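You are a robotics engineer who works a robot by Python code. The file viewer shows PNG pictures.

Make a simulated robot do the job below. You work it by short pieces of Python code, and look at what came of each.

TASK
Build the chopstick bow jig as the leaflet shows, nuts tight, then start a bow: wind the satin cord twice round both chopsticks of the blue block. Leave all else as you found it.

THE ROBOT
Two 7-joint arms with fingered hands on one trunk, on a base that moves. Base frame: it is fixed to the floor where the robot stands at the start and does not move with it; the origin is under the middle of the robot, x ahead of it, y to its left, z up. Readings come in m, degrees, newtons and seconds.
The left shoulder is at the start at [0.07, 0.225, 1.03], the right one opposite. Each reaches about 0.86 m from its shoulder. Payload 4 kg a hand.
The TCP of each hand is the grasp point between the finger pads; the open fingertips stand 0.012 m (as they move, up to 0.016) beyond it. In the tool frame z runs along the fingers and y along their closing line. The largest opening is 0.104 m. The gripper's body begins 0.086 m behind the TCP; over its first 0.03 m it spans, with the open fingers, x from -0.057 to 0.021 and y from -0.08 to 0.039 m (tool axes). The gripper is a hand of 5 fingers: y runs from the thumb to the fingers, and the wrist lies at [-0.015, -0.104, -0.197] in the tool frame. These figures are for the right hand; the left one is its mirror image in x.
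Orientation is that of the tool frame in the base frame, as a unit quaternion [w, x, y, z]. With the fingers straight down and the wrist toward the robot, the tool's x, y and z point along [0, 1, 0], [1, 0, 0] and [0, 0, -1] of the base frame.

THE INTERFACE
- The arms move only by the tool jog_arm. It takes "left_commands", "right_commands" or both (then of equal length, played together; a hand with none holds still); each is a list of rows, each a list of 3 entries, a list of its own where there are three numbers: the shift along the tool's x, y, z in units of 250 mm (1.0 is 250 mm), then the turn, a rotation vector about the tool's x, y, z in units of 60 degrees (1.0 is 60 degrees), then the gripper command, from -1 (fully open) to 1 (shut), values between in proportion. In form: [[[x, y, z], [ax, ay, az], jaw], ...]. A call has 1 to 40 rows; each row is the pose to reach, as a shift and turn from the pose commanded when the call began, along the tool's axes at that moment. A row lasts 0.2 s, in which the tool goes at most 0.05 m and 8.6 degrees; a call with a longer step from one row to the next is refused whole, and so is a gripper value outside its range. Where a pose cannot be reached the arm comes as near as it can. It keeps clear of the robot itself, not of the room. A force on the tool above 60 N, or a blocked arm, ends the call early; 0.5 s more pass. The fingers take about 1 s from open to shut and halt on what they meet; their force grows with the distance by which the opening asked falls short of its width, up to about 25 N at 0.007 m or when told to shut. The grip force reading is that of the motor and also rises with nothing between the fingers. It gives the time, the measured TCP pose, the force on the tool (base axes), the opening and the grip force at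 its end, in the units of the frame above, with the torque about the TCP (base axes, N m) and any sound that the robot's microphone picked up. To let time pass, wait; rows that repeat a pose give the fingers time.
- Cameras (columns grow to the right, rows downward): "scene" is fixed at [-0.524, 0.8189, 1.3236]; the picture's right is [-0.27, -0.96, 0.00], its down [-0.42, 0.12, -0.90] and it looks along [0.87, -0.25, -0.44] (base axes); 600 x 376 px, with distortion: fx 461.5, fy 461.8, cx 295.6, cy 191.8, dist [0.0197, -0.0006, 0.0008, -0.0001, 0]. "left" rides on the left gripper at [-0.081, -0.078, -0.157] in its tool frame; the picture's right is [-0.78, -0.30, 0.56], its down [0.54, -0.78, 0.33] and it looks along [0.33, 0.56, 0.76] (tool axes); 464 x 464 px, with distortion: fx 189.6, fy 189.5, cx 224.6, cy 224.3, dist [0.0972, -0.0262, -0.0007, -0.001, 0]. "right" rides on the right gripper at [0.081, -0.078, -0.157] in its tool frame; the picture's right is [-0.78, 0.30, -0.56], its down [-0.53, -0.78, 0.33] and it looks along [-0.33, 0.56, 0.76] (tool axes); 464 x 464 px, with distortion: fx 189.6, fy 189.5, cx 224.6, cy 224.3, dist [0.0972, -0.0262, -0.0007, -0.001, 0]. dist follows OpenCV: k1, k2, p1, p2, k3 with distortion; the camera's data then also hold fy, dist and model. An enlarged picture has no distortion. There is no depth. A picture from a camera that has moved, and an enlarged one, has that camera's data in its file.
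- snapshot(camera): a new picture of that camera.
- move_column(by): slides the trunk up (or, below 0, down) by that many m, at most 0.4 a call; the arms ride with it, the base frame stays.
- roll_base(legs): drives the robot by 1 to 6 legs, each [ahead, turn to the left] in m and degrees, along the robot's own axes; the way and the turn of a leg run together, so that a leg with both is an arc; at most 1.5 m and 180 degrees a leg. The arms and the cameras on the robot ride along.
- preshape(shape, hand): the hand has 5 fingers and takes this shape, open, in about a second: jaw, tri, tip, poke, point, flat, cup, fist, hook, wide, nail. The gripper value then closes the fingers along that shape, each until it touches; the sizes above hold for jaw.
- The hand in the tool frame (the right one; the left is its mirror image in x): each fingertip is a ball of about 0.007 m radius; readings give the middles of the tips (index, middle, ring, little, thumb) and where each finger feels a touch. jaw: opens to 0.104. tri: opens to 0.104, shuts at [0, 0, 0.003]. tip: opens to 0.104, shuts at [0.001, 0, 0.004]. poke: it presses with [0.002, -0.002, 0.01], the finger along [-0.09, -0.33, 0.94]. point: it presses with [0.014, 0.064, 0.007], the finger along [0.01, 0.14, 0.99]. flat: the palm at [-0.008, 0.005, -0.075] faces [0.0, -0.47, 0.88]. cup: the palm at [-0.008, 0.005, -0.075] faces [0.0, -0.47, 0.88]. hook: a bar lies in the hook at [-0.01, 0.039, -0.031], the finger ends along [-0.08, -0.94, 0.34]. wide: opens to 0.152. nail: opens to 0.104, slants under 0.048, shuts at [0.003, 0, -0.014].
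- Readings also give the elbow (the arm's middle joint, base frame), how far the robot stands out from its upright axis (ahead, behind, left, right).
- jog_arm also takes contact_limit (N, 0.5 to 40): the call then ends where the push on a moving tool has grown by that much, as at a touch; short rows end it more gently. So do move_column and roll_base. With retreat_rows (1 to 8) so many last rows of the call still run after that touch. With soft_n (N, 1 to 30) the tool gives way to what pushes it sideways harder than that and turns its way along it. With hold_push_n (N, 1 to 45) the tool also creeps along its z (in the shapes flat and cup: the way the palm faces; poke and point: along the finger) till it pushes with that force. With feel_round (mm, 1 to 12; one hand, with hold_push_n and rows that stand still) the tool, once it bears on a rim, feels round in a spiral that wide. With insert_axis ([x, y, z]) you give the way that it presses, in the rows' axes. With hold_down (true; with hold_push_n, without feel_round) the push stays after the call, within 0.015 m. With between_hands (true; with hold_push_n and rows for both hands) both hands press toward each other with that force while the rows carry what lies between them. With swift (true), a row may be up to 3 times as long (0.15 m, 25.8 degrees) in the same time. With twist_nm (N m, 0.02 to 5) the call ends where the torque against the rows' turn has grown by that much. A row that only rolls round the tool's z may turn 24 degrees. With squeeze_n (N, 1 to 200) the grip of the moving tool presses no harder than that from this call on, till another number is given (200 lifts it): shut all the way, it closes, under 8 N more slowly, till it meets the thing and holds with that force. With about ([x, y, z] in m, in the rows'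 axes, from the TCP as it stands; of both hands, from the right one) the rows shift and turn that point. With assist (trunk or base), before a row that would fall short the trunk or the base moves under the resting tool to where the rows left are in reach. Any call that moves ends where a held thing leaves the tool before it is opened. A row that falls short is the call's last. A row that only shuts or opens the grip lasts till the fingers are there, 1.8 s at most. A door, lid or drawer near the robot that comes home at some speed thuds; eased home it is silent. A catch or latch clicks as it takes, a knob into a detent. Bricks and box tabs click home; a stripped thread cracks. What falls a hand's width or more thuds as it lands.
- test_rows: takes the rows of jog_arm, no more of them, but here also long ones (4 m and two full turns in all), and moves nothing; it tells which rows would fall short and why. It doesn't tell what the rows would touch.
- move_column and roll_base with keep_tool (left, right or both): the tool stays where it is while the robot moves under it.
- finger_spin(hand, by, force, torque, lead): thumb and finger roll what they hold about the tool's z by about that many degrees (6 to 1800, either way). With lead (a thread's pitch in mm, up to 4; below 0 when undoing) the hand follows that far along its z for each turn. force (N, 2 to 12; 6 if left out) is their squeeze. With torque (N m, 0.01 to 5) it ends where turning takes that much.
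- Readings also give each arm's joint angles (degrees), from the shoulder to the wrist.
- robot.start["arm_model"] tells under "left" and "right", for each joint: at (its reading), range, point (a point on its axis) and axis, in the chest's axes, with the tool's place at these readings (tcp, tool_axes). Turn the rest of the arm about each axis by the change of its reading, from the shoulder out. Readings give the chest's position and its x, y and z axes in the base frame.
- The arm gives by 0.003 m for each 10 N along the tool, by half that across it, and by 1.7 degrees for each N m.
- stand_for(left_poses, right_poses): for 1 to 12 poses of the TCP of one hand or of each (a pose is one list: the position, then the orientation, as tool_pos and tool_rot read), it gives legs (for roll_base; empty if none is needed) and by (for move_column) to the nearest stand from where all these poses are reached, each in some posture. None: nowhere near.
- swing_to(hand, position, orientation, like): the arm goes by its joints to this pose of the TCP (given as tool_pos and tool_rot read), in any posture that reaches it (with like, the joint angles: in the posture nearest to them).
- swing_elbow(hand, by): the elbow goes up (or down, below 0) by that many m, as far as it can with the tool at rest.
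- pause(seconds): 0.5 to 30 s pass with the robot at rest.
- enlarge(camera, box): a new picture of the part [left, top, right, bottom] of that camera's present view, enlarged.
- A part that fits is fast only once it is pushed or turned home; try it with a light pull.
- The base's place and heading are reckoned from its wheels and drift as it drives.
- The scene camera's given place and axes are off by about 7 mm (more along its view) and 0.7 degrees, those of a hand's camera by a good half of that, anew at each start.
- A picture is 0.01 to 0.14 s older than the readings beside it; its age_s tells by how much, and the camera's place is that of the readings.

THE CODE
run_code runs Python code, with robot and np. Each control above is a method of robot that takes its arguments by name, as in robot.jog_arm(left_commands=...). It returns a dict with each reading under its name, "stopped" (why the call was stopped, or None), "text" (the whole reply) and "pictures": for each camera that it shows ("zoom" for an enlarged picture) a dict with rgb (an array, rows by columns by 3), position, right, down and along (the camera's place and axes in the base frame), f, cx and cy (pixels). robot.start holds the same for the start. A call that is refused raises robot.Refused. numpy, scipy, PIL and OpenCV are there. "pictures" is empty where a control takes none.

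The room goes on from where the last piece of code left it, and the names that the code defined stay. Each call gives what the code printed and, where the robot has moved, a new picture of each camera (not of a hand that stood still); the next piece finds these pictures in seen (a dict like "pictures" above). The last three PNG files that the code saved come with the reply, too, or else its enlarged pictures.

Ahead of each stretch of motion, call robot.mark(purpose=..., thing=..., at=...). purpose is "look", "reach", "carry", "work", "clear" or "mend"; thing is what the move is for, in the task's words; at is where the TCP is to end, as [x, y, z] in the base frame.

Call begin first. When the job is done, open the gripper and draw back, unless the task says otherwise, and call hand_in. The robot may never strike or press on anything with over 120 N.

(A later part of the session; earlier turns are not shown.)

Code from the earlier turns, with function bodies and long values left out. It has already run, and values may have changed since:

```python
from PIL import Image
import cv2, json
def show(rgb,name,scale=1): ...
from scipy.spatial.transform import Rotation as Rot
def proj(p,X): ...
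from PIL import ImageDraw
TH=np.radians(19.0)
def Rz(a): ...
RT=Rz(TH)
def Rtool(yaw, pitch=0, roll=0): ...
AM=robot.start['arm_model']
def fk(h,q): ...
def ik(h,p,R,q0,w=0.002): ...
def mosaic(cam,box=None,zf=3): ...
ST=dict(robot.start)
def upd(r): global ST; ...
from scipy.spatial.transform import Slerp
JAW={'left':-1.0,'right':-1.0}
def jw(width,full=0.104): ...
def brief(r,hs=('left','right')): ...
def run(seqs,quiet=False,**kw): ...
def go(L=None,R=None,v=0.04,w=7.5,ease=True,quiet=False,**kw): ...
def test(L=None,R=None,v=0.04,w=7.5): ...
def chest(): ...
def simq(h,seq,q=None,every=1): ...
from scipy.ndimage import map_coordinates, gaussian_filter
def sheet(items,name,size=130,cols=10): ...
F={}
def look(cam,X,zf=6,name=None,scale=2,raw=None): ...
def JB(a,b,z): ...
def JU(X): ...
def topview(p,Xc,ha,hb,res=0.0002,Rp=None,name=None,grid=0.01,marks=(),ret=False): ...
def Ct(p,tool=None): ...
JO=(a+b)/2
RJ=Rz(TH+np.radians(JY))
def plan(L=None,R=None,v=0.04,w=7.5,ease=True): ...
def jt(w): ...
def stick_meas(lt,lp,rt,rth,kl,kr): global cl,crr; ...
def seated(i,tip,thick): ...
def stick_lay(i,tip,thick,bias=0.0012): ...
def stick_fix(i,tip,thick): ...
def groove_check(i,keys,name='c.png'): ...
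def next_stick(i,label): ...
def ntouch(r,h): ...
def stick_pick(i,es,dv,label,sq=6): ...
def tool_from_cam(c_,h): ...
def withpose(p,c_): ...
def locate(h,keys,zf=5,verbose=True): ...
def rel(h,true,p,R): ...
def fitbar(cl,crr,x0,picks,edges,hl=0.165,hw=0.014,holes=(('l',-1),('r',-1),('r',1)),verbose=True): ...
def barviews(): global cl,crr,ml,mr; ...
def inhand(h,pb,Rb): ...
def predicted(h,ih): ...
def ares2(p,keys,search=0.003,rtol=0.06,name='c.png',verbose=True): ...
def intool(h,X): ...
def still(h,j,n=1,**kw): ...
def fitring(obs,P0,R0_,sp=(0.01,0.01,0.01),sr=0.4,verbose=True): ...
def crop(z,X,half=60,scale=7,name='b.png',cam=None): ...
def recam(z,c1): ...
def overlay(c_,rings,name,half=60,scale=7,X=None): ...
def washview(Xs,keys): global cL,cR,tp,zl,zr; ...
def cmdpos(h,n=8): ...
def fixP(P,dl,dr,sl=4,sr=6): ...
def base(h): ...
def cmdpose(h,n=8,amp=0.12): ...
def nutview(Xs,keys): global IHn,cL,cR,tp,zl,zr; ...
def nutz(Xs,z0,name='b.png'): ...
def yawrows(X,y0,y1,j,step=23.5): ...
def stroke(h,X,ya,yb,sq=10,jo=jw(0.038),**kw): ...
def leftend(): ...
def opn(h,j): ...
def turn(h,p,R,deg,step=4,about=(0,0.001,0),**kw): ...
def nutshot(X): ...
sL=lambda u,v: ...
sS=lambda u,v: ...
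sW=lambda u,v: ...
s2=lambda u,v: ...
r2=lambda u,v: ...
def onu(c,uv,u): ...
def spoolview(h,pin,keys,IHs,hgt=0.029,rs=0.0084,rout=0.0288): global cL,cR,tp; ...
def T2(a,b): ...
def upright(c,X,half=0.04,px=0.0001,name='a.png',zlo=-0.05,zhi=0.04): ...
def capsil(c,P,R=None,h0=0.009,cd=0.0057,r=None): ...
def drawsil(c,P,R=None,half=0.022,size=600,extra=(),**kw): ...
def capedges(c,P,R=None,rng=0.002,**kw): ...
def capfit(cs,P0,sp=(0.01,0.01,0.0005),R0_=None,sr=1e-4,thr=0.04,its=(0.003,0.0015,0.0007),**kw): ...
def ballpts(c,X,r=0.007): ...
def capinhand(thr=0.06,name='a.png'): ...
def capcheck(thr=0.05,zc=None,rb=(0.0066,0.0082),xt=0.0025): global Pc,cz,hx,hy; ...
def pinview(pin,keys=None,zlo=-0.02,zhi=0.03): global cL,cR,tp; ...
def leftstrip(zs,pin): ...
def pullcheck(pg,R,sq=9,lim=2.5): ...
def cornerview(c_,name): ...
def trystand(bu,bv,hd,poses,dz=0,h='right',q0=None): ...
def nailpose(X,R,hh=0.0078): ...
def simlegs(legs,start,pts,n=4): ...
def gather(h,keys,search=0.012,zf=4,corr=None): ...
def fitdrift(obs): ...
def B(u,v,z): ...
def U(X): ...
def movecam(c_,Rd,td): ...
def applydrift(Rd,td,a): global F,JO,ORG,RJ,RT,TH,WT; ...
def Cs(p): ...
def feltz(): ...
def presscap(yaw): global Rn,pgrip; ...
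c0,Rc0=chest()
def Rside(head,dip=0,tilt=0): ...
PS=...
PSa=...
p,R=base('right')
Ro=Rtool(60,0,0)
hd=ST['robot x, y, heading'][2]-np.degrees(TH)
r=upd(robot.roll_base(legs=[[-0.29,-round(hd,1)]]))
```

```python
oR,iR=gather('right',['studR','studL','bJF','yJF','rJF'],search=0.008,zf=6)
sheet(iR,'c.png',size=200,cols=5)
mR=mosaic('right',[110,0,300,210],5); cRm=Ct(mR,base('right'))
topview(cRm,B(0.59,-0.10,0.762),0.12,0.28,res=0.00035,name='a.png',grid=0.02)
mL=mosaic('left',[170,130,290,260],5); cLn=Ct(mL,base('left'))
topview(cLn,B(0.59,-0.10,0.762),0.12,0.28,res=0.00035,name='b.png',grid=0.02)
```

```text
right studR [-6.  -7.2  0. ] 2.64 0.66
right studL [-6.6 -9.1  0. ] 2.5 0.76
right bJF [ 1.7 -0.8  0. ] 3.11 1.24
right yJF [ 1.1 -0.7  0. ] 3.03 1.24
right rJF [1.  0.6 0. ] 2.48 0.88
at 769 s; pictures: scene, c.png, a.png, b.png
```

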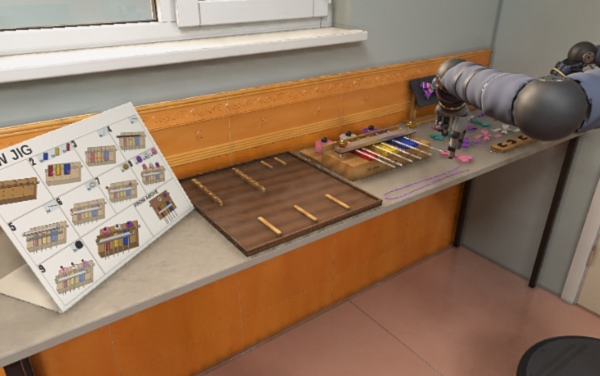

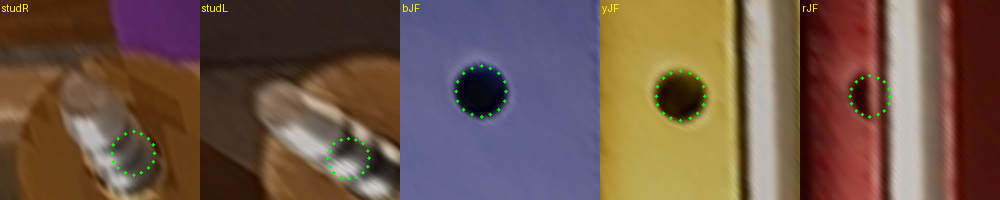

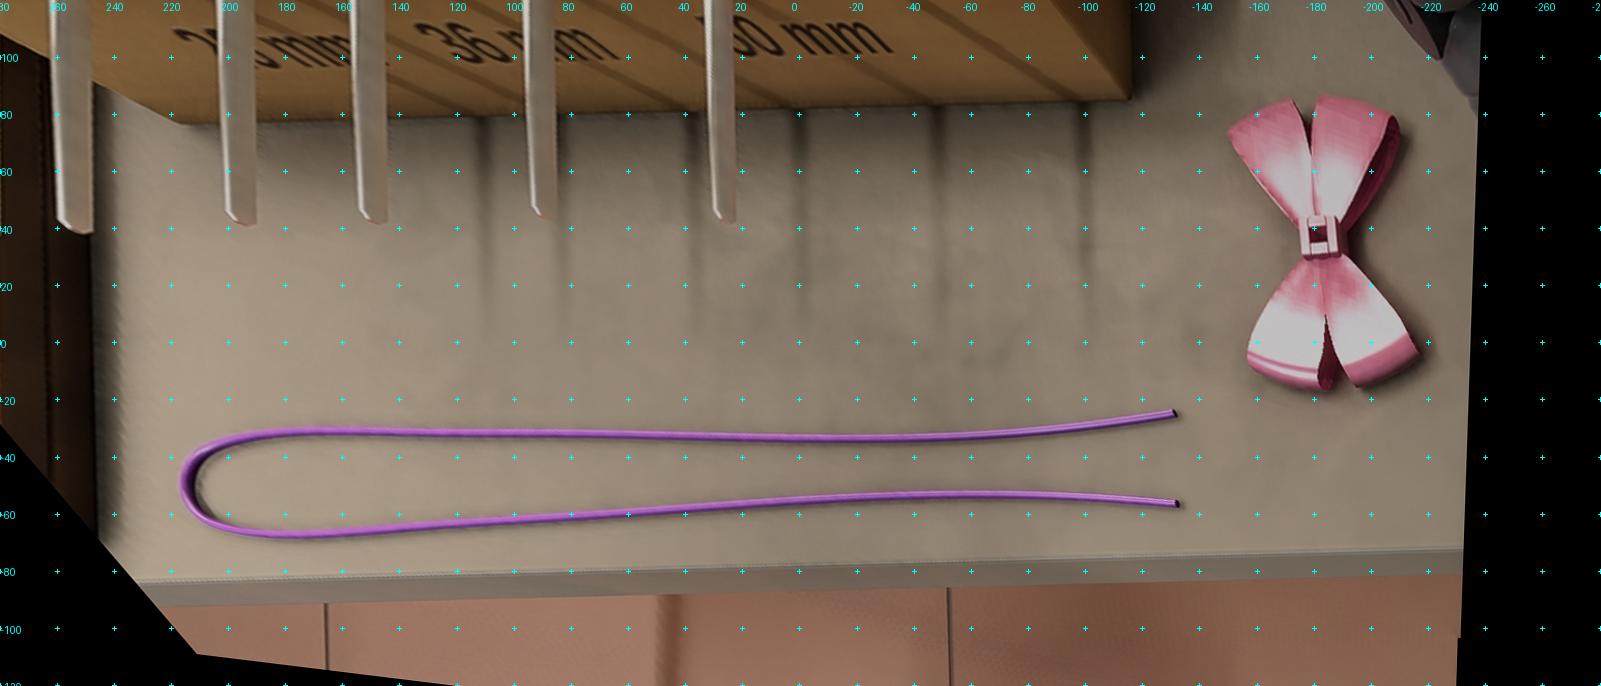

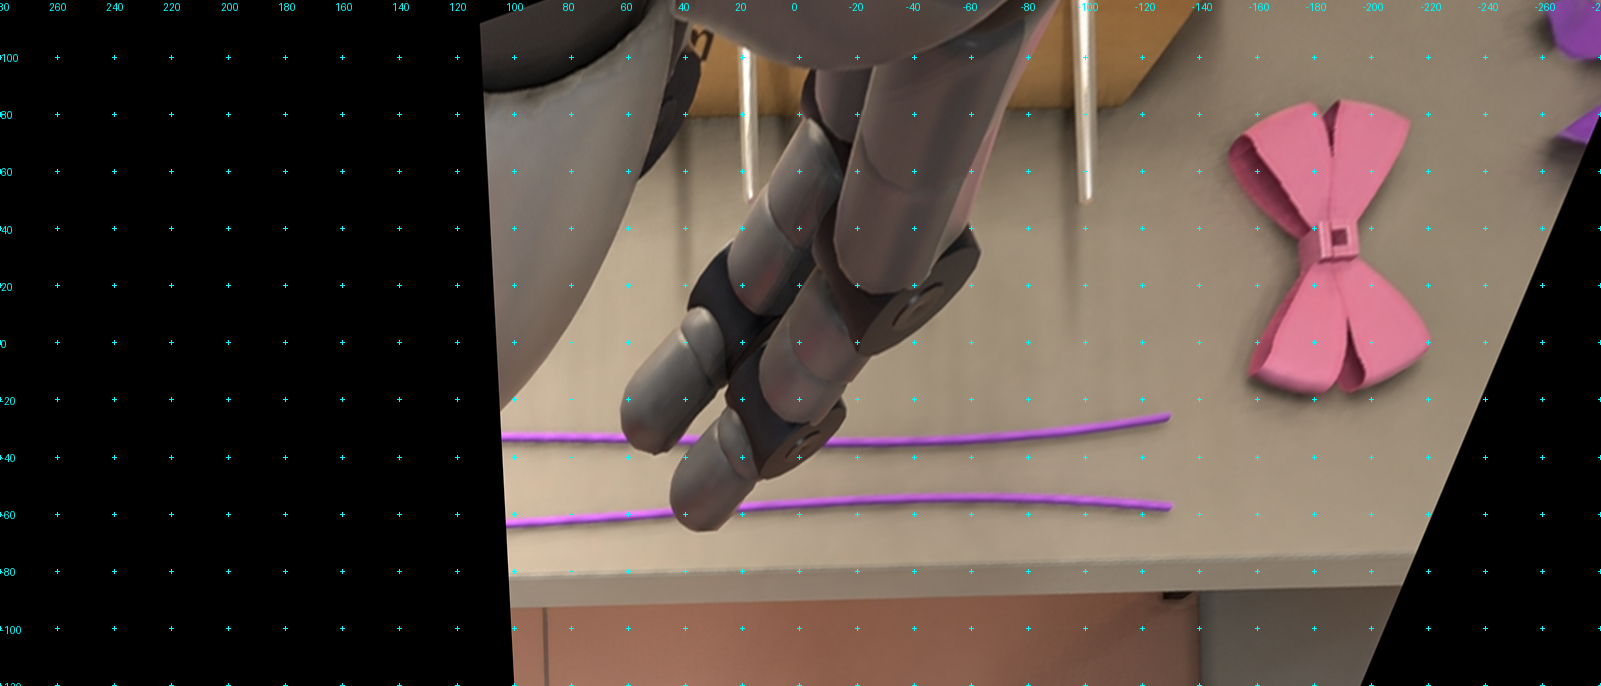

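```python
JY=np.degrees(np.arctan2((RT.T@RJ)[1,0],(RT.T@RJ)[0,0])); print(JY)
Re=Rtool(JY,39,0); AE=-0.235; ZT=0.7605
def fingpose(a,b,z,w,R=None):
    """TCP that puts the middle of the two finger balls at (a,b,z), opening w"""
    R=Re if R is None else R
    return JB(a,b,z)-R@np.array([0,w/2+0.0078,0.0042])
jL=JAW['left']; print(jL, jt(0.0518))
hov=fingpose(-0.2025,-0.150,ZT+0.0068+0.016,0.0518)
wp=[(B(0.45,-0.08,0.88),Rtool(-32,18,0),jL),(hov+RJ@[-0.012,0.008,0.025],Rtool(-2,37,0),jL),(hov,Re,jL,0.012)]
test(L=wp); q=simq('left',plan(L=wp)['left'],every=1)
```

```text
1.1961189605518108
-2.220446049250313e-16 -0.034615384615384714
13 rows: every row is in reach
left fingertips at the last pose, as now bent (base frame): [[0.584, -0.013, 0.783], [0.578, 0.003, 0.783], [0.508, -0.006, 0.804], [0.5, 0.003, 0.809], [0.532, -0.024, 0.742]]
0 [ 73.  83. -79. 116. 104. -51. -32.] [0.1  0.26 1.14]
1 [ 71.  83. -81. 119.  96. -42. -21.] [0.1  0.26 1.13]
2 [ 69.  82. -83. 123.  83. -34.  -5.] [0.1  0.26 1.13]
3 [ 64.  79. -81. 126.  61. -30.  18.] [0.11 0.26 1.12]
4 [ 47.  75. -67. 129.  38. -33.  39.] [0.12 0.25 1.09]
5 [ 33.  67. -57. 129.  19. -40.  52.] [0.13 0.23 1.04]
6 [ 25.  57. -53. 128.   3. -48.  58.] [0.13 0.2  0.98]
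7 [ 19.  47. -52. 125. -12. -53.  62.] [0.13 0.17 0.93]
8 [ 16.  37. -52. 119. -26. -56.  66.] [0.13 0.12 0.89]
9 [ 14.  30. -54. 113. -37. -58.  71.] [0.13 0.09 0.87]
10 [ 14.  27. -54. 109. -42. -58.  74.] [0.13 0.07 0.86]
11 [ 14.  25. -54. 106. -45. -58.  76.] [0.13 0.06 0.86]
12 [ 13.  24. -54. 105. -46. -58.  77.] [0.13 0.06 0.86]
at 769 s; pictures: scene
```

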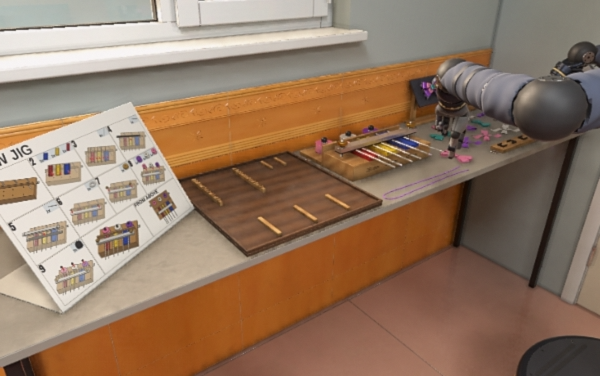

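```python
r=go(L=wp,v=0.033,w=6.5); print(ST['left_fingertips'])
def edgeview(rb=(0.0068,0.0082)):
    global cE,cF
    p,R=base('left'); ft=np.array(ST['left_fingertips']); t=[p+R@ft[i] for i in (0,1,4)]; print('balls',[np.round(JU(x),4) for x in t])
    X=JB(AE+0.008,-0.15,ZT+0.003); cE=Ct(look('left',X,4),(p,R)); cF=Ct(look('right',X,6),base('right')); ims=[]
    for c,hp in ((cE,230),(cF,130)):
        u,v=proj(c,X)[0]; x0,y0=int(u-hp),int(v-hp); sc=800/(2*hp)
        im=Image.fromarray(np.asarray(c['rgb']).astype(np.uint8)).crop((x0,y0,x0+2*hp,y0+2*hp)).resize((800,800),Image.BICUBIC); d=ImageDraw.Draw(im)
        sets=[(ballpts(c,t[0],rb[0]),(255,0,0)),(ballpts(c,t[1],rb[0]),(255,0,0)),(ballpts(c,t[2],rb[1]),(255,0,0))]
        sets+=[(np.array([JB(AE,b,z) for b in np.arange(-0.2,-0.1,0.004)]),(0,255,0)) for z in (ZT,ZT-0.02)]
        for pts,col in sets:
            for a,b in proj(c,pts): a=(a-x0+.5)*sc; b=(b-y0+.5)*sc; d.ellipse([a-1,b-1,a+1,b+1],fill=col)
        ims.append(np.asarray(im))
    show(np.hstack(ims),'a.png')
edgeview()
```

```text
left uvz [ 0.5176 -0.203   0.7654] yaw 1.62 z-axis [ 0.626  0.011 -0.78 ] F [-0.1, 0.3, -0.4] T [0.03, -0.05, 0.0] w 0.0518 g 0.1 q [29.2, 30.9, -74.4, 105.4, -40.3, -69.7, 90.6]
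  > left joints allow a turn about the tool's z of: [120.0, -100.0]
[[-0.0086, 0.0337, 0.0042], [0.0088, 0.0331, 0.0046], [0.0253, -0.0081, -0.0551], [0.0366, -0.0076, -0.062], [0.0001, -0.0342, 0.0031]]
balls [array([-0.2028, -0.159 ,  0.7839]), array([-0.203 , -0.1416,  0.7831]), array([-0.2563, -0.1505,  0.742 ])]
at 773 s; pictures: scene, left, a.png
```

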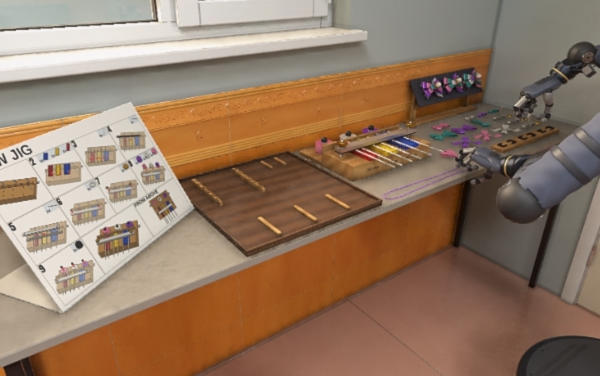

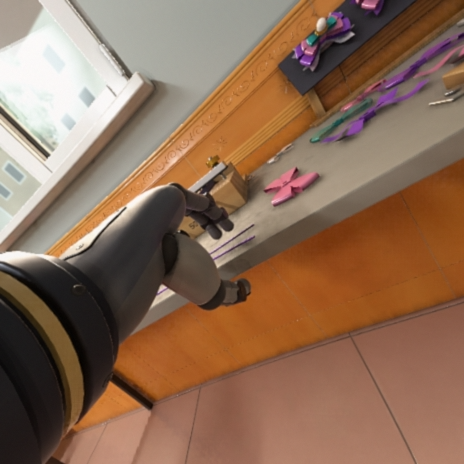

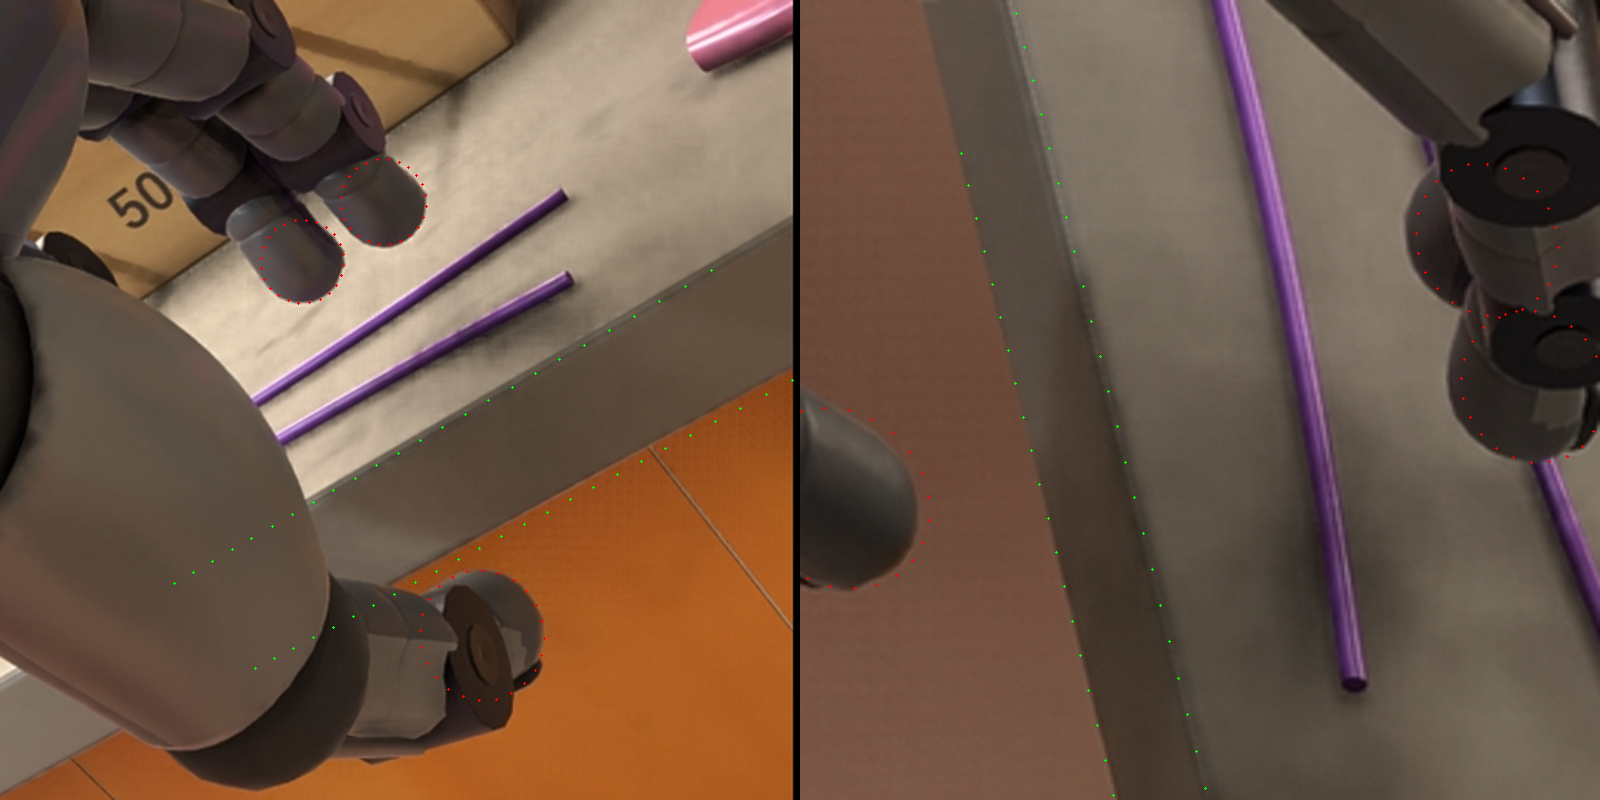

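```python
p,R=base('left')
r=go(L=[(p+RJ@[0.0008,0,-0.011],R,jL,0.005),(p+RJ@[0.0008,0,-0.019],R,jL,0.0015)],v=0.005,contact_limit=1.5)
p,R=base('left'); tt=[p+R@np.array(x) for x in ST['left_touch'] if x is not None] if 'left_touch' in r else []; print([JU(x) for x in tt])
edgeview()
```

```text
left uvz [ 0.5188 -0.2051  0.749 ] yaw 1.62 z-axis [ 0.626  0.011 -0.78 ] F [0.6, 0.6, 1.4] T [0.04, -0.04, -0.02] w 0.0525 g 0.0 q [28.2, 30.1, -74.6, 102.5, -42.3, -68.2, 92.6]
  > left_touch: [-, [0.0068, 0.0325, 0.0121], -, -, -]
  > left joints allow a turn about the tool's z of: [120.0, -100.0]
  > stopped in row 9 (left hand): the force on the tool changed by as much as was asked; the commanded pose now lies on the row's line, as far along as the tool got
STOPPED stopped in row 9 (left hand): the force on the tool changed by as much as was asked; the commanded pose now lies on the row's line, as far along as the tool got
[array([-0.198 , -0.1437,  0.7598])]
balls [array([-0.202 , -0.1591,  0.7668]), array([-0.2014, -0.1425,  0.7668]), array([-0.2556, -0.1505,  0.725 ])]
at 775 s; pictures: scene, left, a.png
```

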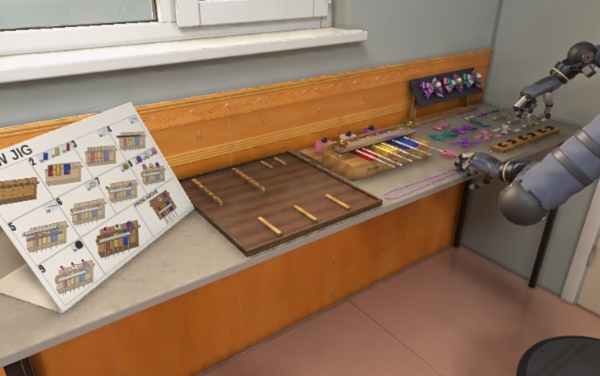

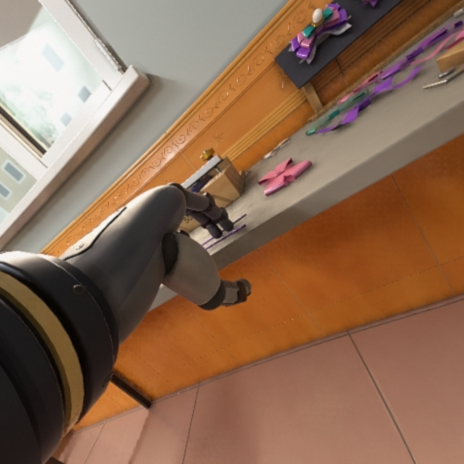

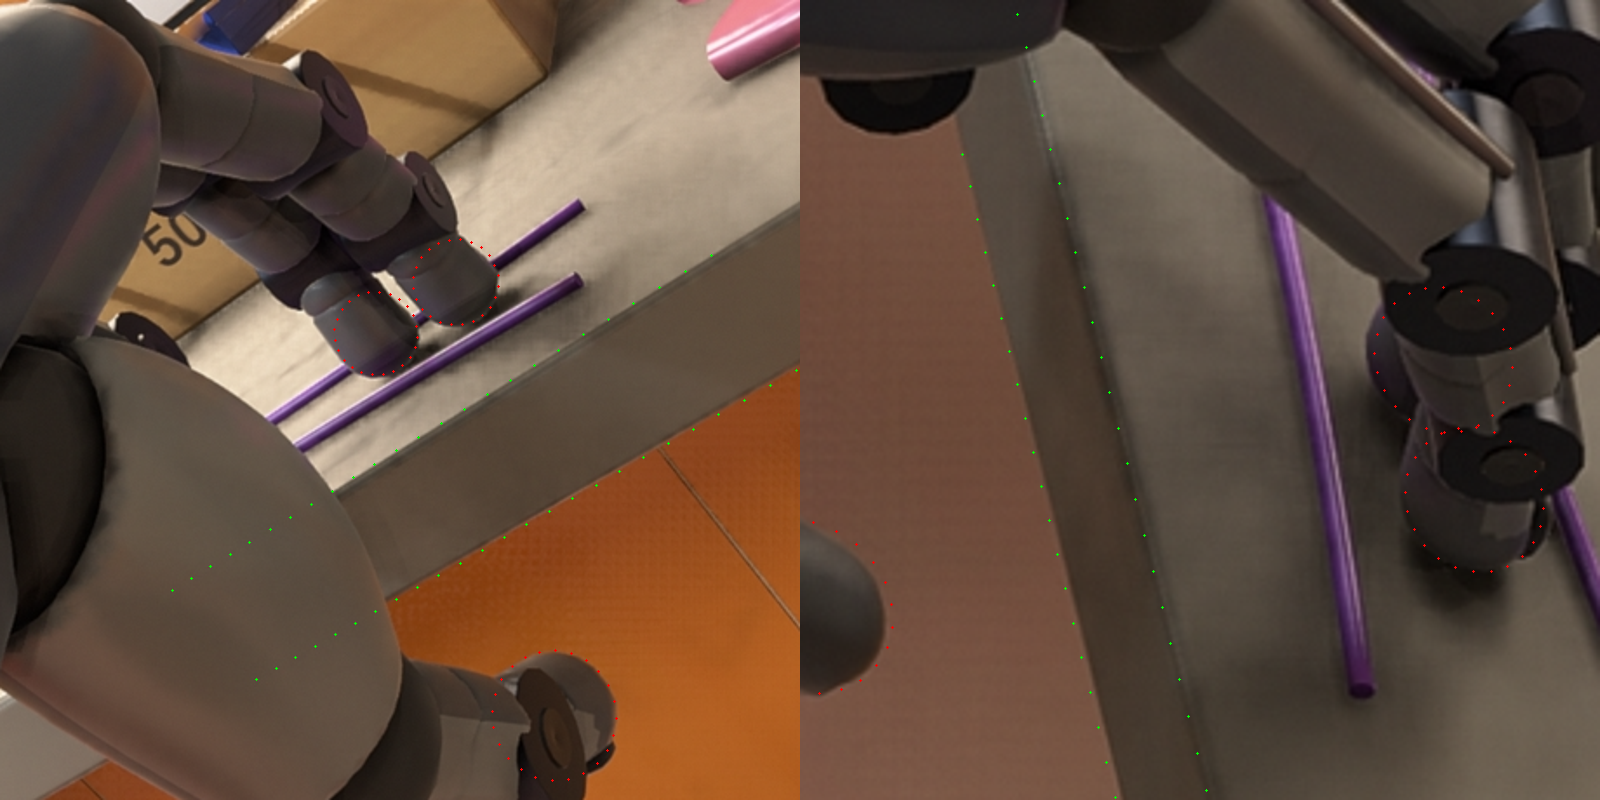

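```python
robot.mark(purpose='reach',thing='satin cord, pinched at the table edge',at=JB(-0.238,-0.15,0.759).tolist())
p,R=base('left'); w0=0.0525; fb=p+R@np.array([0,w0/2+0.0078,0.0042]); print(JU(fb)); zf=JU(fb)[2]+0.0002; bf=JU(fb)[1]
seq=[(fingpose(a,bf,zf,w0,R),R,jL) for a in (-0.204,-0.209,-0.214,-0.219,-0.223,-0.2255)]
seq+=[(fingpose(-0.226,bf,zf,w,R),R,jt(w)) for w in (0.048,0.043,0.038,0.033,0.028,0.023,0.0185,0.0145)]
r=run({'left':seq},contact_limit=5)
edgeview()
```

```text
[-0.2018 -0.1505  0.7669]
left uvz [ 0.5105 -0.2033  0.7622] yaw 1.43 z-axis [ 0.626  0.01  -0.78 ] F [0.1, 0.1, 2.3] T [0.02, -0.07, -0.01] w 0.0199 g 7.4 q [27.2, 30.9, -73.7, 106.1, -42.0, -69.8, 90.4]
  > left_touch: [-, [0.0062, 0.011, 0.0095], -, -, -]
  > left joints allow a turn about the tool's z of: [120.0, -100.0]
balls [array([-0.2282, -0.1594,  0.7657]), array([-0.2281, -0.1413,  0.7675]), array([-0.2461, -0.1512,  0.7551])]
at 779 s; pictures: scene, left, a.png
```

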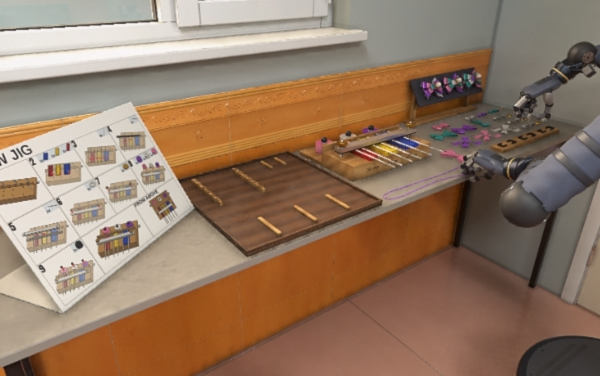

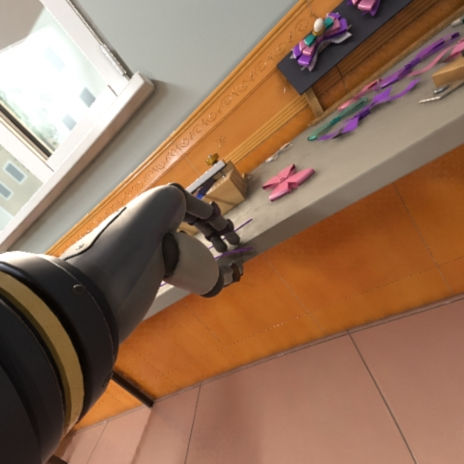

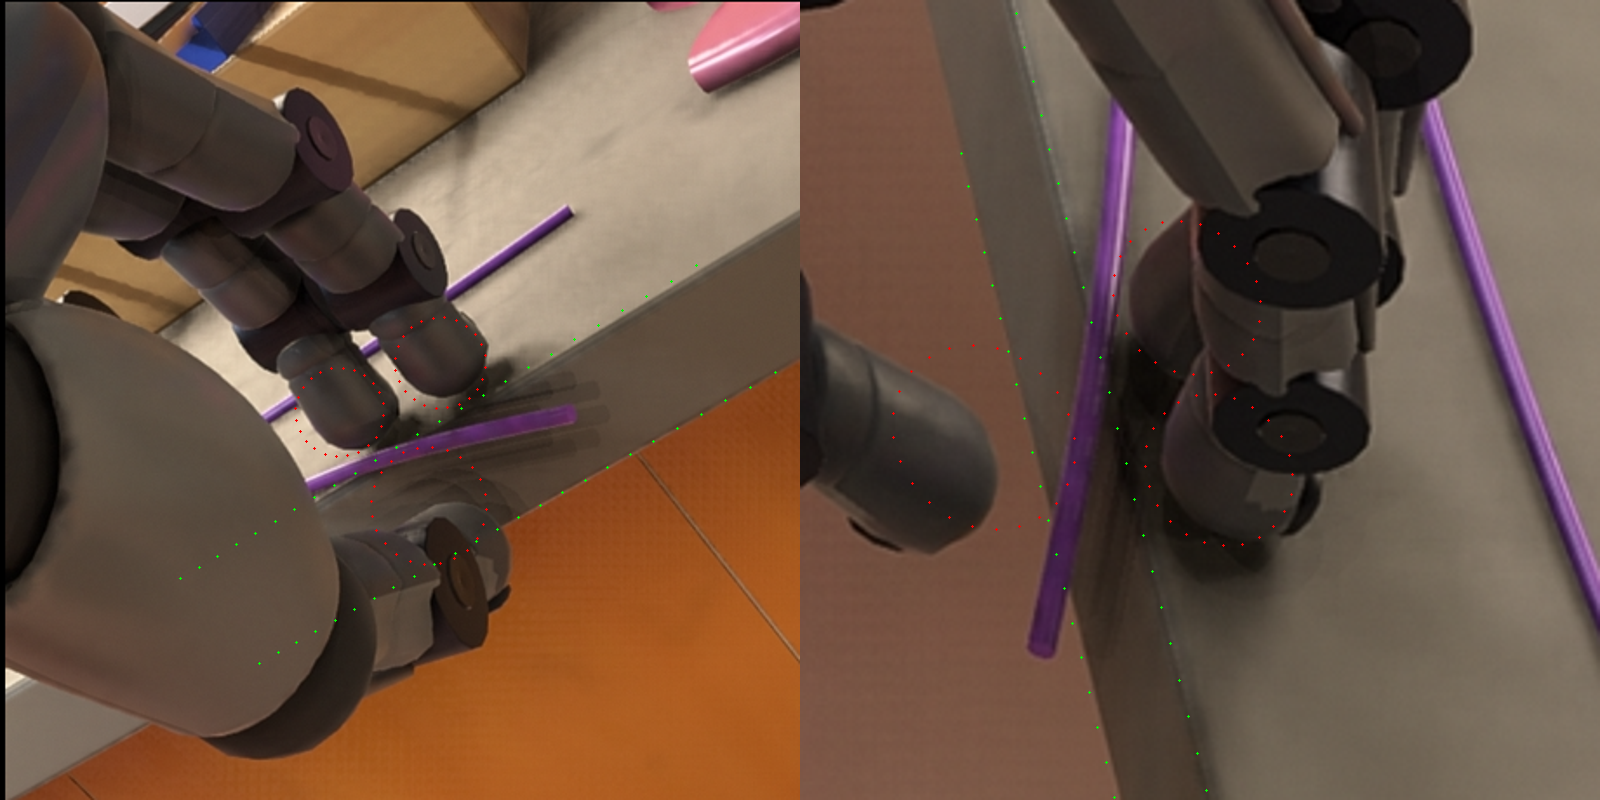

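```python
s_=robot.snapshot(camera='left'); print(s_['text'][:1500])
```

```text
taken
at 779 s; pictures: none, as the robot has not moved
```

```python
print(r['text'])
def purple(c):
    im=np.asarray(c['rgb']).astype(np.float32)+4; R_,G_,B_=im[...,0],im[...,1],im[...,2]
    return np.clip(np.minimum(B_/G_-1.25,R_/G_-1.05)*3,0,1)*(B_>R_*0.98)
def sideview(c,b,a0=-0.275,a1=-0.20,z0=0.735,z1=0.80,res=0.0001):
    aa=np.arange(a0,a1,res); zz=np.arange(z1,z0,-res); A,Z=np.meshgrid(aa,zz)
    P=JO+np.stack([A.ravel(),np.full(A.size,b),Z.ravel()],1)@RJ.T; uv=proj(c,P).reshape(*A.shape,2).astype(np.float32)
    return cv2.remap(np.asarray(c['rgb']).astype(np.uint8),uv[...,0],uv[...,1],cv2.INTER_CUBIC),cv2.remap(purple(c).astype(np.float32),uv[...,0],uv[...,1],cv2.INTER_LINEAR),aa,zz
def cordat(b,cs=None,**kw):
    cs=cs or (cE,cF); m=1
    for c in cs: im,pm,aa,zz=sideview(c,b,**kw); m=m*pm
    m=gaussian_filter(m,5); i,j=np.unravel_index(m.argmax(),m.shape); w=m*(m>0.6*m.max())
    from scipy.ndimage import label
    lb,_=label(w>0); w=w*(lb==lb[i,j]); return (w.sum(0)@aa)/w.sum(),(w.sum(1)@zz)/w.sum(),m.max()
edgeview()
for b in (-0.125,-0.133,-0.141,-0.15,-0.159,-0.167,-0.175): print(b,np.round(cordat(b,a1=-0.222),4))
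def px(c,X,hp,x,y):
    u,v=proj(c,X)[0]; return (int(u-hp)+(x+.5)*2*hp/800-.5,int(v-hp)+(y+.5)*2*hp/800-.5)
```

```text
time_s: 778.5
left_tool_pos: [0.5475, -0.0177, 0.7622]
left_tool_rot: [0.19, 0.535, 0.777, 0.272]
left_ft_force: [0.1, 0.1, 2.3]
left_wrist_torque: [0.02, -0.07, -0.01]
left_width: 0.0199
left_grasp_force: 7.4
left_shape: tri
left_fingertips: [[-0.0085, 0.0129, 0.0031], [0.0096, 0.0142, 0.0017], [0.0255, -0.0068, -0.0563], [0.0366, -0.0086, -0.0626], [-0.0003, -0.0076, 0.0]]
left_touch: [-, [0.0062, 0.011, 0.0095], -, -, -]
left_joint angles: [27.2, 30.9, -73.7, 106.1, -42.0, -69.8, 90.4]
left_elbow: [0.1406, 0.1502, 0.8913]
right_tool_pos: [0.607, -0.2445, 0.8914]
right_tool_rot: [0.001, 0.17, 0.985, -0.001]
right_ft_force: [0.4, 0.1, 0.3]
right_wrist_torque: [-0.02, 0.0, 0.0]
right_width: 0.0303
right_grasp_force: 0.0
right_shape: nail
right_fingertips: [[0.0017, 0.0229, -0.0141], [-0.009, -0.0042, -0.0471], [-0.0251, -0.0075, -0.0559], [-0.0359, -0.0079, -0.0617], [0.0016, -0.0228, -0.015]]
right_joint angles: [61.5, 53.4, -65.8, 111.9, 72.2, -59.8, 4.1]
right_elbow: [0.4835, -0.6388, 1.0524]
left joints allow a turn about the tool's z of: [120.0, -100.0]
trunk travel left (down, up): [-0.645, 0.295]
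robot x, y, heading: [0.0781, -0.28, 19.9]
stands out: [0.574, 0.27, 0.448, 0.555]
chest position: [0.074, -0.2776, 1.1499]
chest axes: [[0.9389, 0.3441, -0.0001], [-0.3441, 0.9389, 0.0001], [0.0001, 0.0, 1.0]]
balls [array([-0.2282, -0.1594,  0.7657]), array([-0.2281, -0.1413,  0.7675]), array([-0.2461, -0.1512,  0.7551])]
code273:14: RuntimeWarning: invalid value encountered in scalar divide
  lb,_=label(w>0); w=w*(lb==lb[i,j]); return (w.sum(0)@aa)/w.sum(),(w.sum(1)@zz)/w.sum(),m.max()
-0.125 [nan nan  0.]
-0.133 [-0.2324  0.761   0.8253]
-0.141 [-0.2348  0.7611  0.7701]
-0.15 [-0.2373  0.7604  0.7371]
-0.159 [-0.2404  0.7595  0.8946]
-0.167 [-0.2431  0.7583  0.913 ]
-0.175 [-0.2501  0.7813  0.7139]
at 779 s; pictures: a.png
```

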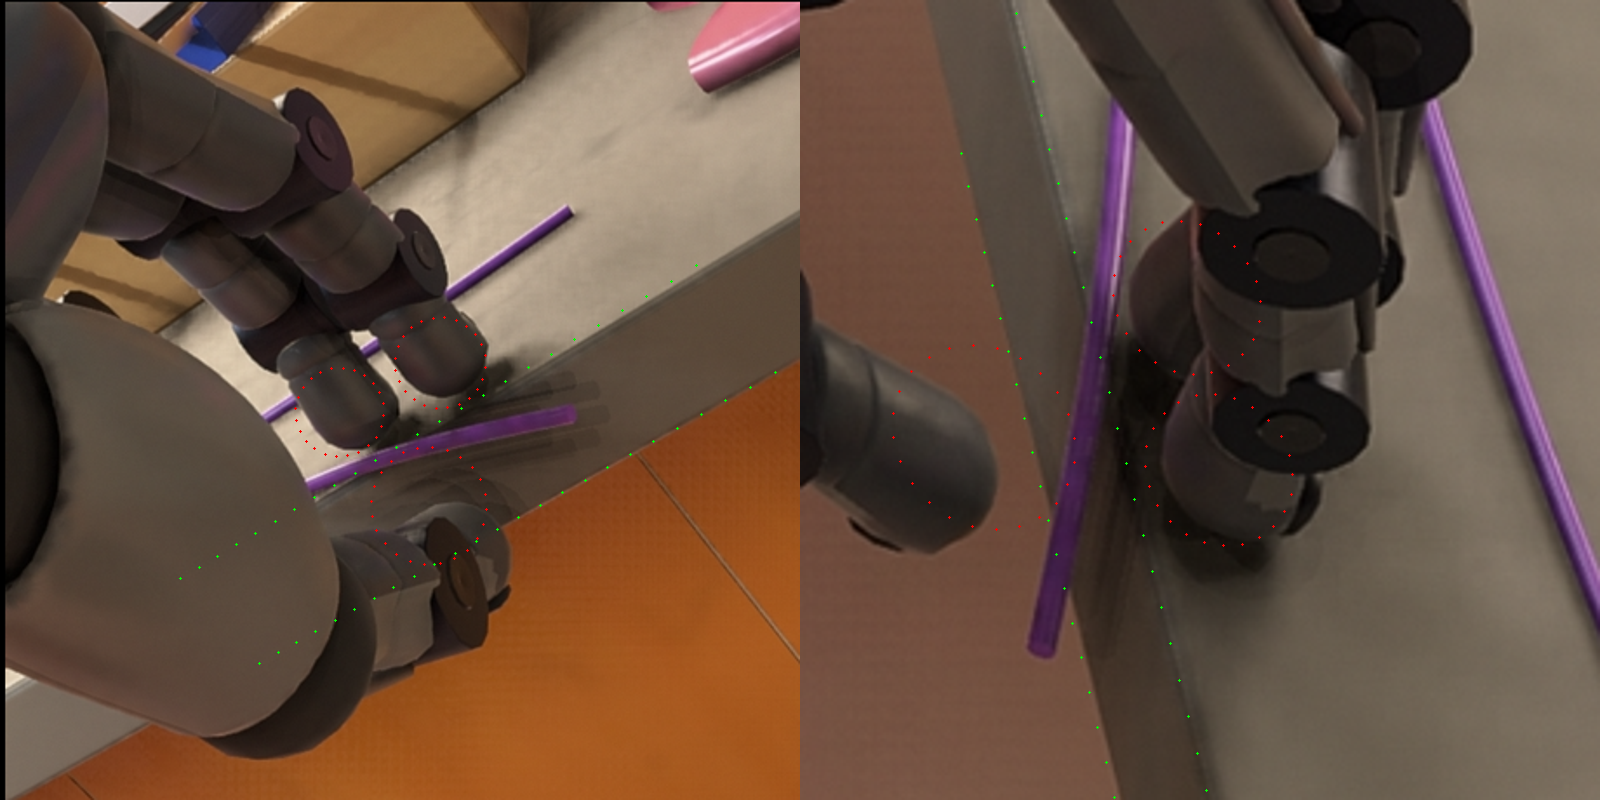

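```python
def pinchframe(dirJ,elev):
    x=RJ@np.array(dirJ,float); x/=np.linalg.norm(x); h=np.cross(x,[0,0,1.]); h/=np.linalg.norm(h); up=np.cross(h,x)
    y=np.cos(np.radians(elev))*h+np.sin(np.radians(elev))*up
    return np.stack([x,y,np.cross(x,y)],1)
Rq=pinchframe([0.29,0.95,0.07],50); print(np.round(RT.T@Rq,2))
PCT3=np.array([0,0,0.0036]); Xc=JB(-0.2399,-0.1575,0.7597)
tg=Xc+0.002*Rq[:,1]-Rq@PCT3; p,R=base('left')
Rm=Slerp([0,1],Rot.from_matrix([R,Rq]))(0.5).as_matrix()
jw_=jt(0.019)
r=run({'left':[(p+[0,0,0.002],R,jw_),((p+tg)/2*0.5+p*0.5+[0,0,0.003],Slerp([0,1],Rot.from_matrix([R,Rq]))(0.25).as_matrix(),jw_),((p+tg)/2+[0,0,0.002],Rm,jw_),((p+tg)/2*0.5+tg*0.5+[0,0,0.001],Slerp([0,1],Rot.from_matrix([R,Rq]))(0.75).as_matrix(),jw_),(tg,Rq,jw_),(tg,Rq,jw_)]})
print(ST['left_fingertips']); edgeview()
p,R=base('left')
for b in (-0.141,-0.15,-0.157,-0.165,-0.172):
    a,z,s=cordat(b,a1=-0.222,z1=0.772); print(b,round(a,4),round(z,4),round(s,2),'in tool',np.round(R.T@(JB(a,b,z)-p),4))
```

```text
[[ 0.27  0.6   0.75]
 [ 0.96 -0.23 -0.16]
 [ 0.07  0.76 -0.64]]
left uvz [ 0.5096 -0.2106  0.7648] yaw -20.87 z-axis [ 0.75  -0.167 -0.64 ] F [-0.3, 0.1, -0.7] T [0.0, -0.05, -0.01] w 0.0211 g 0.1 q [29.0, 38.5, -79.4, 102.8, -62.2, -52.5, 104.4]
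  > left joints allow a turn about the tool's z of: [120.0, -140.0]
[[-0.0084, 0.0167, 0.0035], [0.0092, 0.0179, 0.0036], [0.0256, -0.007, -0.0548], [0.0357, -0.008, -0.0611], [-0.0002, -0.0175, 0.0034]]
balls [array([-0.2313, -0.1695,  0.7745]), array([-0.2254, -0.153 ,  0.7765]), array([-0.2496, -0.1535,  0.749 ])]
-0.141 -0.2353 0.7615 0.63 in tool [ 0.0168 -0.0024  0.0038]
-0.15 -0.2396 0.769 0.71 in tool [ 0.0074  0.0029 -0.0027]
-0.157 -0.2401 0.76 0.87 in tool [-0.     -0.0026  0.004 ]
-0.165 -0.2429 0.759 0.93 in tool [-0.0085 -0.0031  0.004 ]
-0.172 -0.2454 0.7583 0.82 in tool [-0.016  -0.0035  0.0039]
at 780 s; pictures: scene, left, a.png
```

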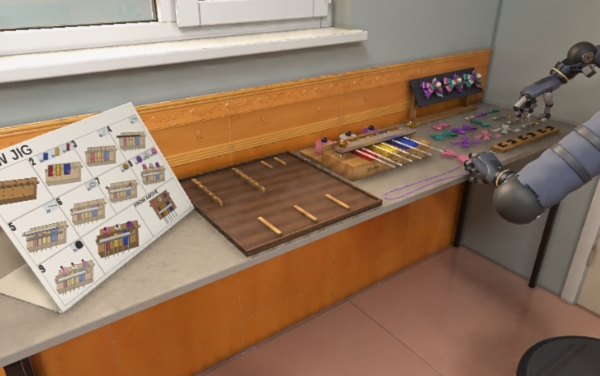

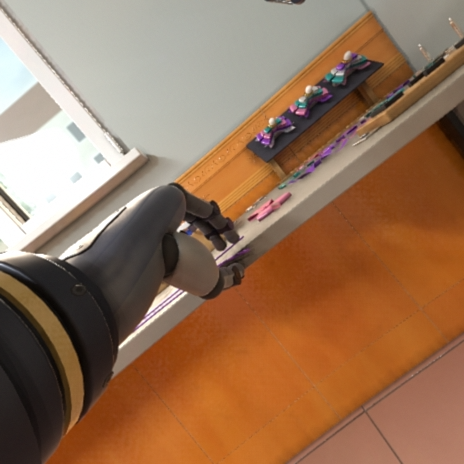

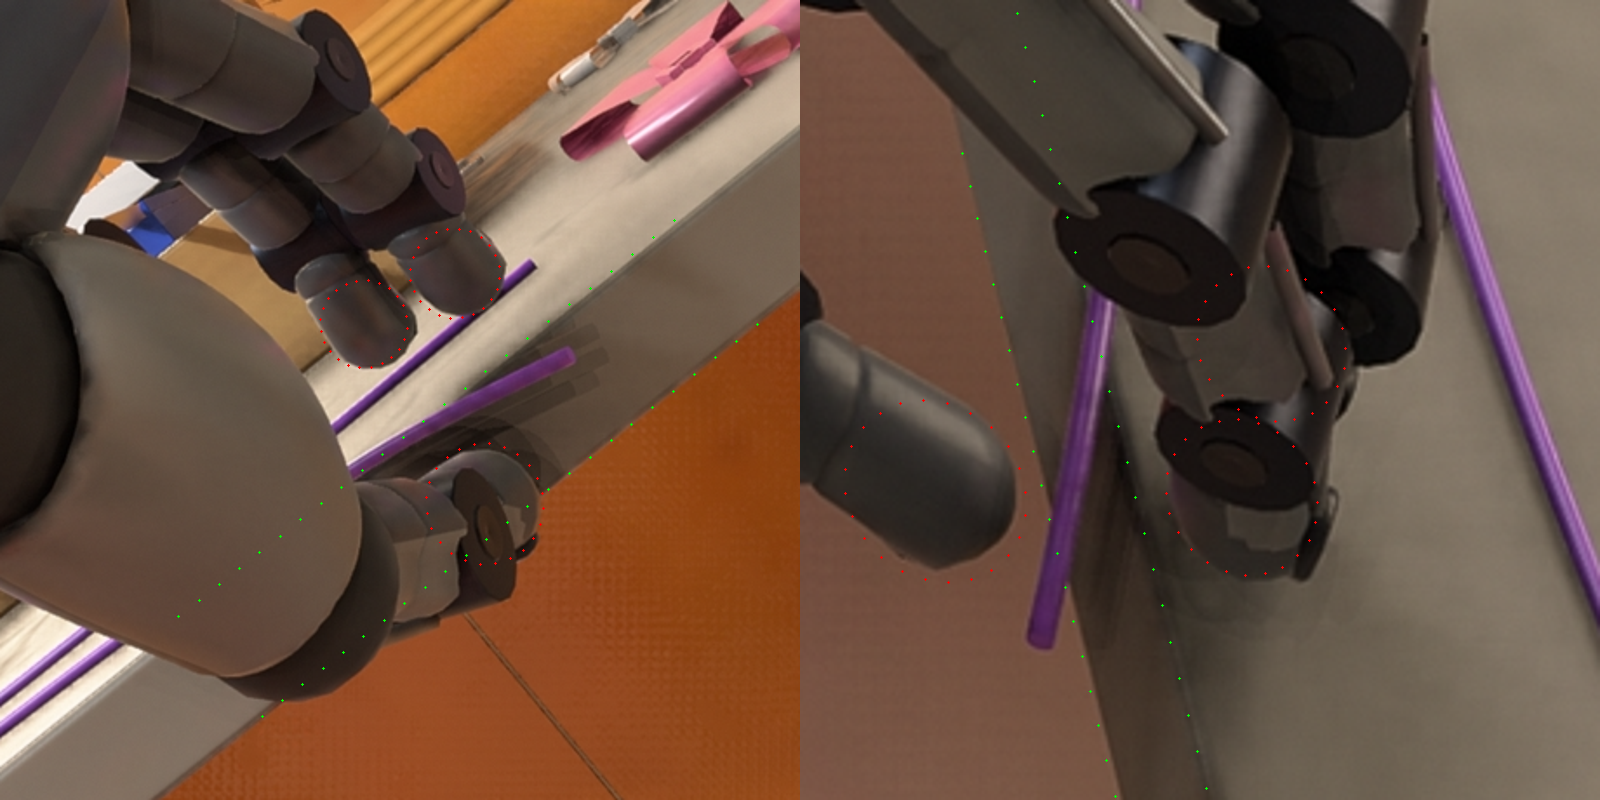

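```python
p,R=base('left'); p2=p+0.0005*R[:,2]
r=run({'left':[(p2,R,jt(0.012))]+[(p2,R,1)]*6},squeeze_n=8)
print(ST['left_fingertips']); edgeview()
```

```text
left uvz [ 0.5093 -0.2099  0.7654] yaw -20.88 z-axis [ 0.75  -0.17  -0.639] F [-0.5, -1.4, 3.1] T [0.03, -0.04, 0.0] w 0.0 g 4.6 q [29.0, 38.5, -79.4, 103.0, -62.2, -52.5, 104.5]
  > left_mean force: [-0.41, -0.64, 2.32]
  > left_touch: [-, [0.0057, 0.002, 0.0122], -, -, [0.0021, -0.0024, 0.0071]]
  > right_mean force: [-0.03, -0.11, -0.03]
  > left joints allow a turn about the tool's z of: [120.0, -140.0]
[[-0.008, -0.0013, 0.003], [0.0087, 0.0039, 0.0054], [0.0245, -0.0057, -0.0604], [0.0359, -0.0074, -0.0671], [0.0011, -0.0063, 0.0031]]
balls [array([-0.2419, -0.1646,  0.7609]), array([-0.2321, -0.1503,  0.7645]), array([-0.2422, -0.1547,  0.7577])]
at 783 s; pictures: scene, left, a.png
```

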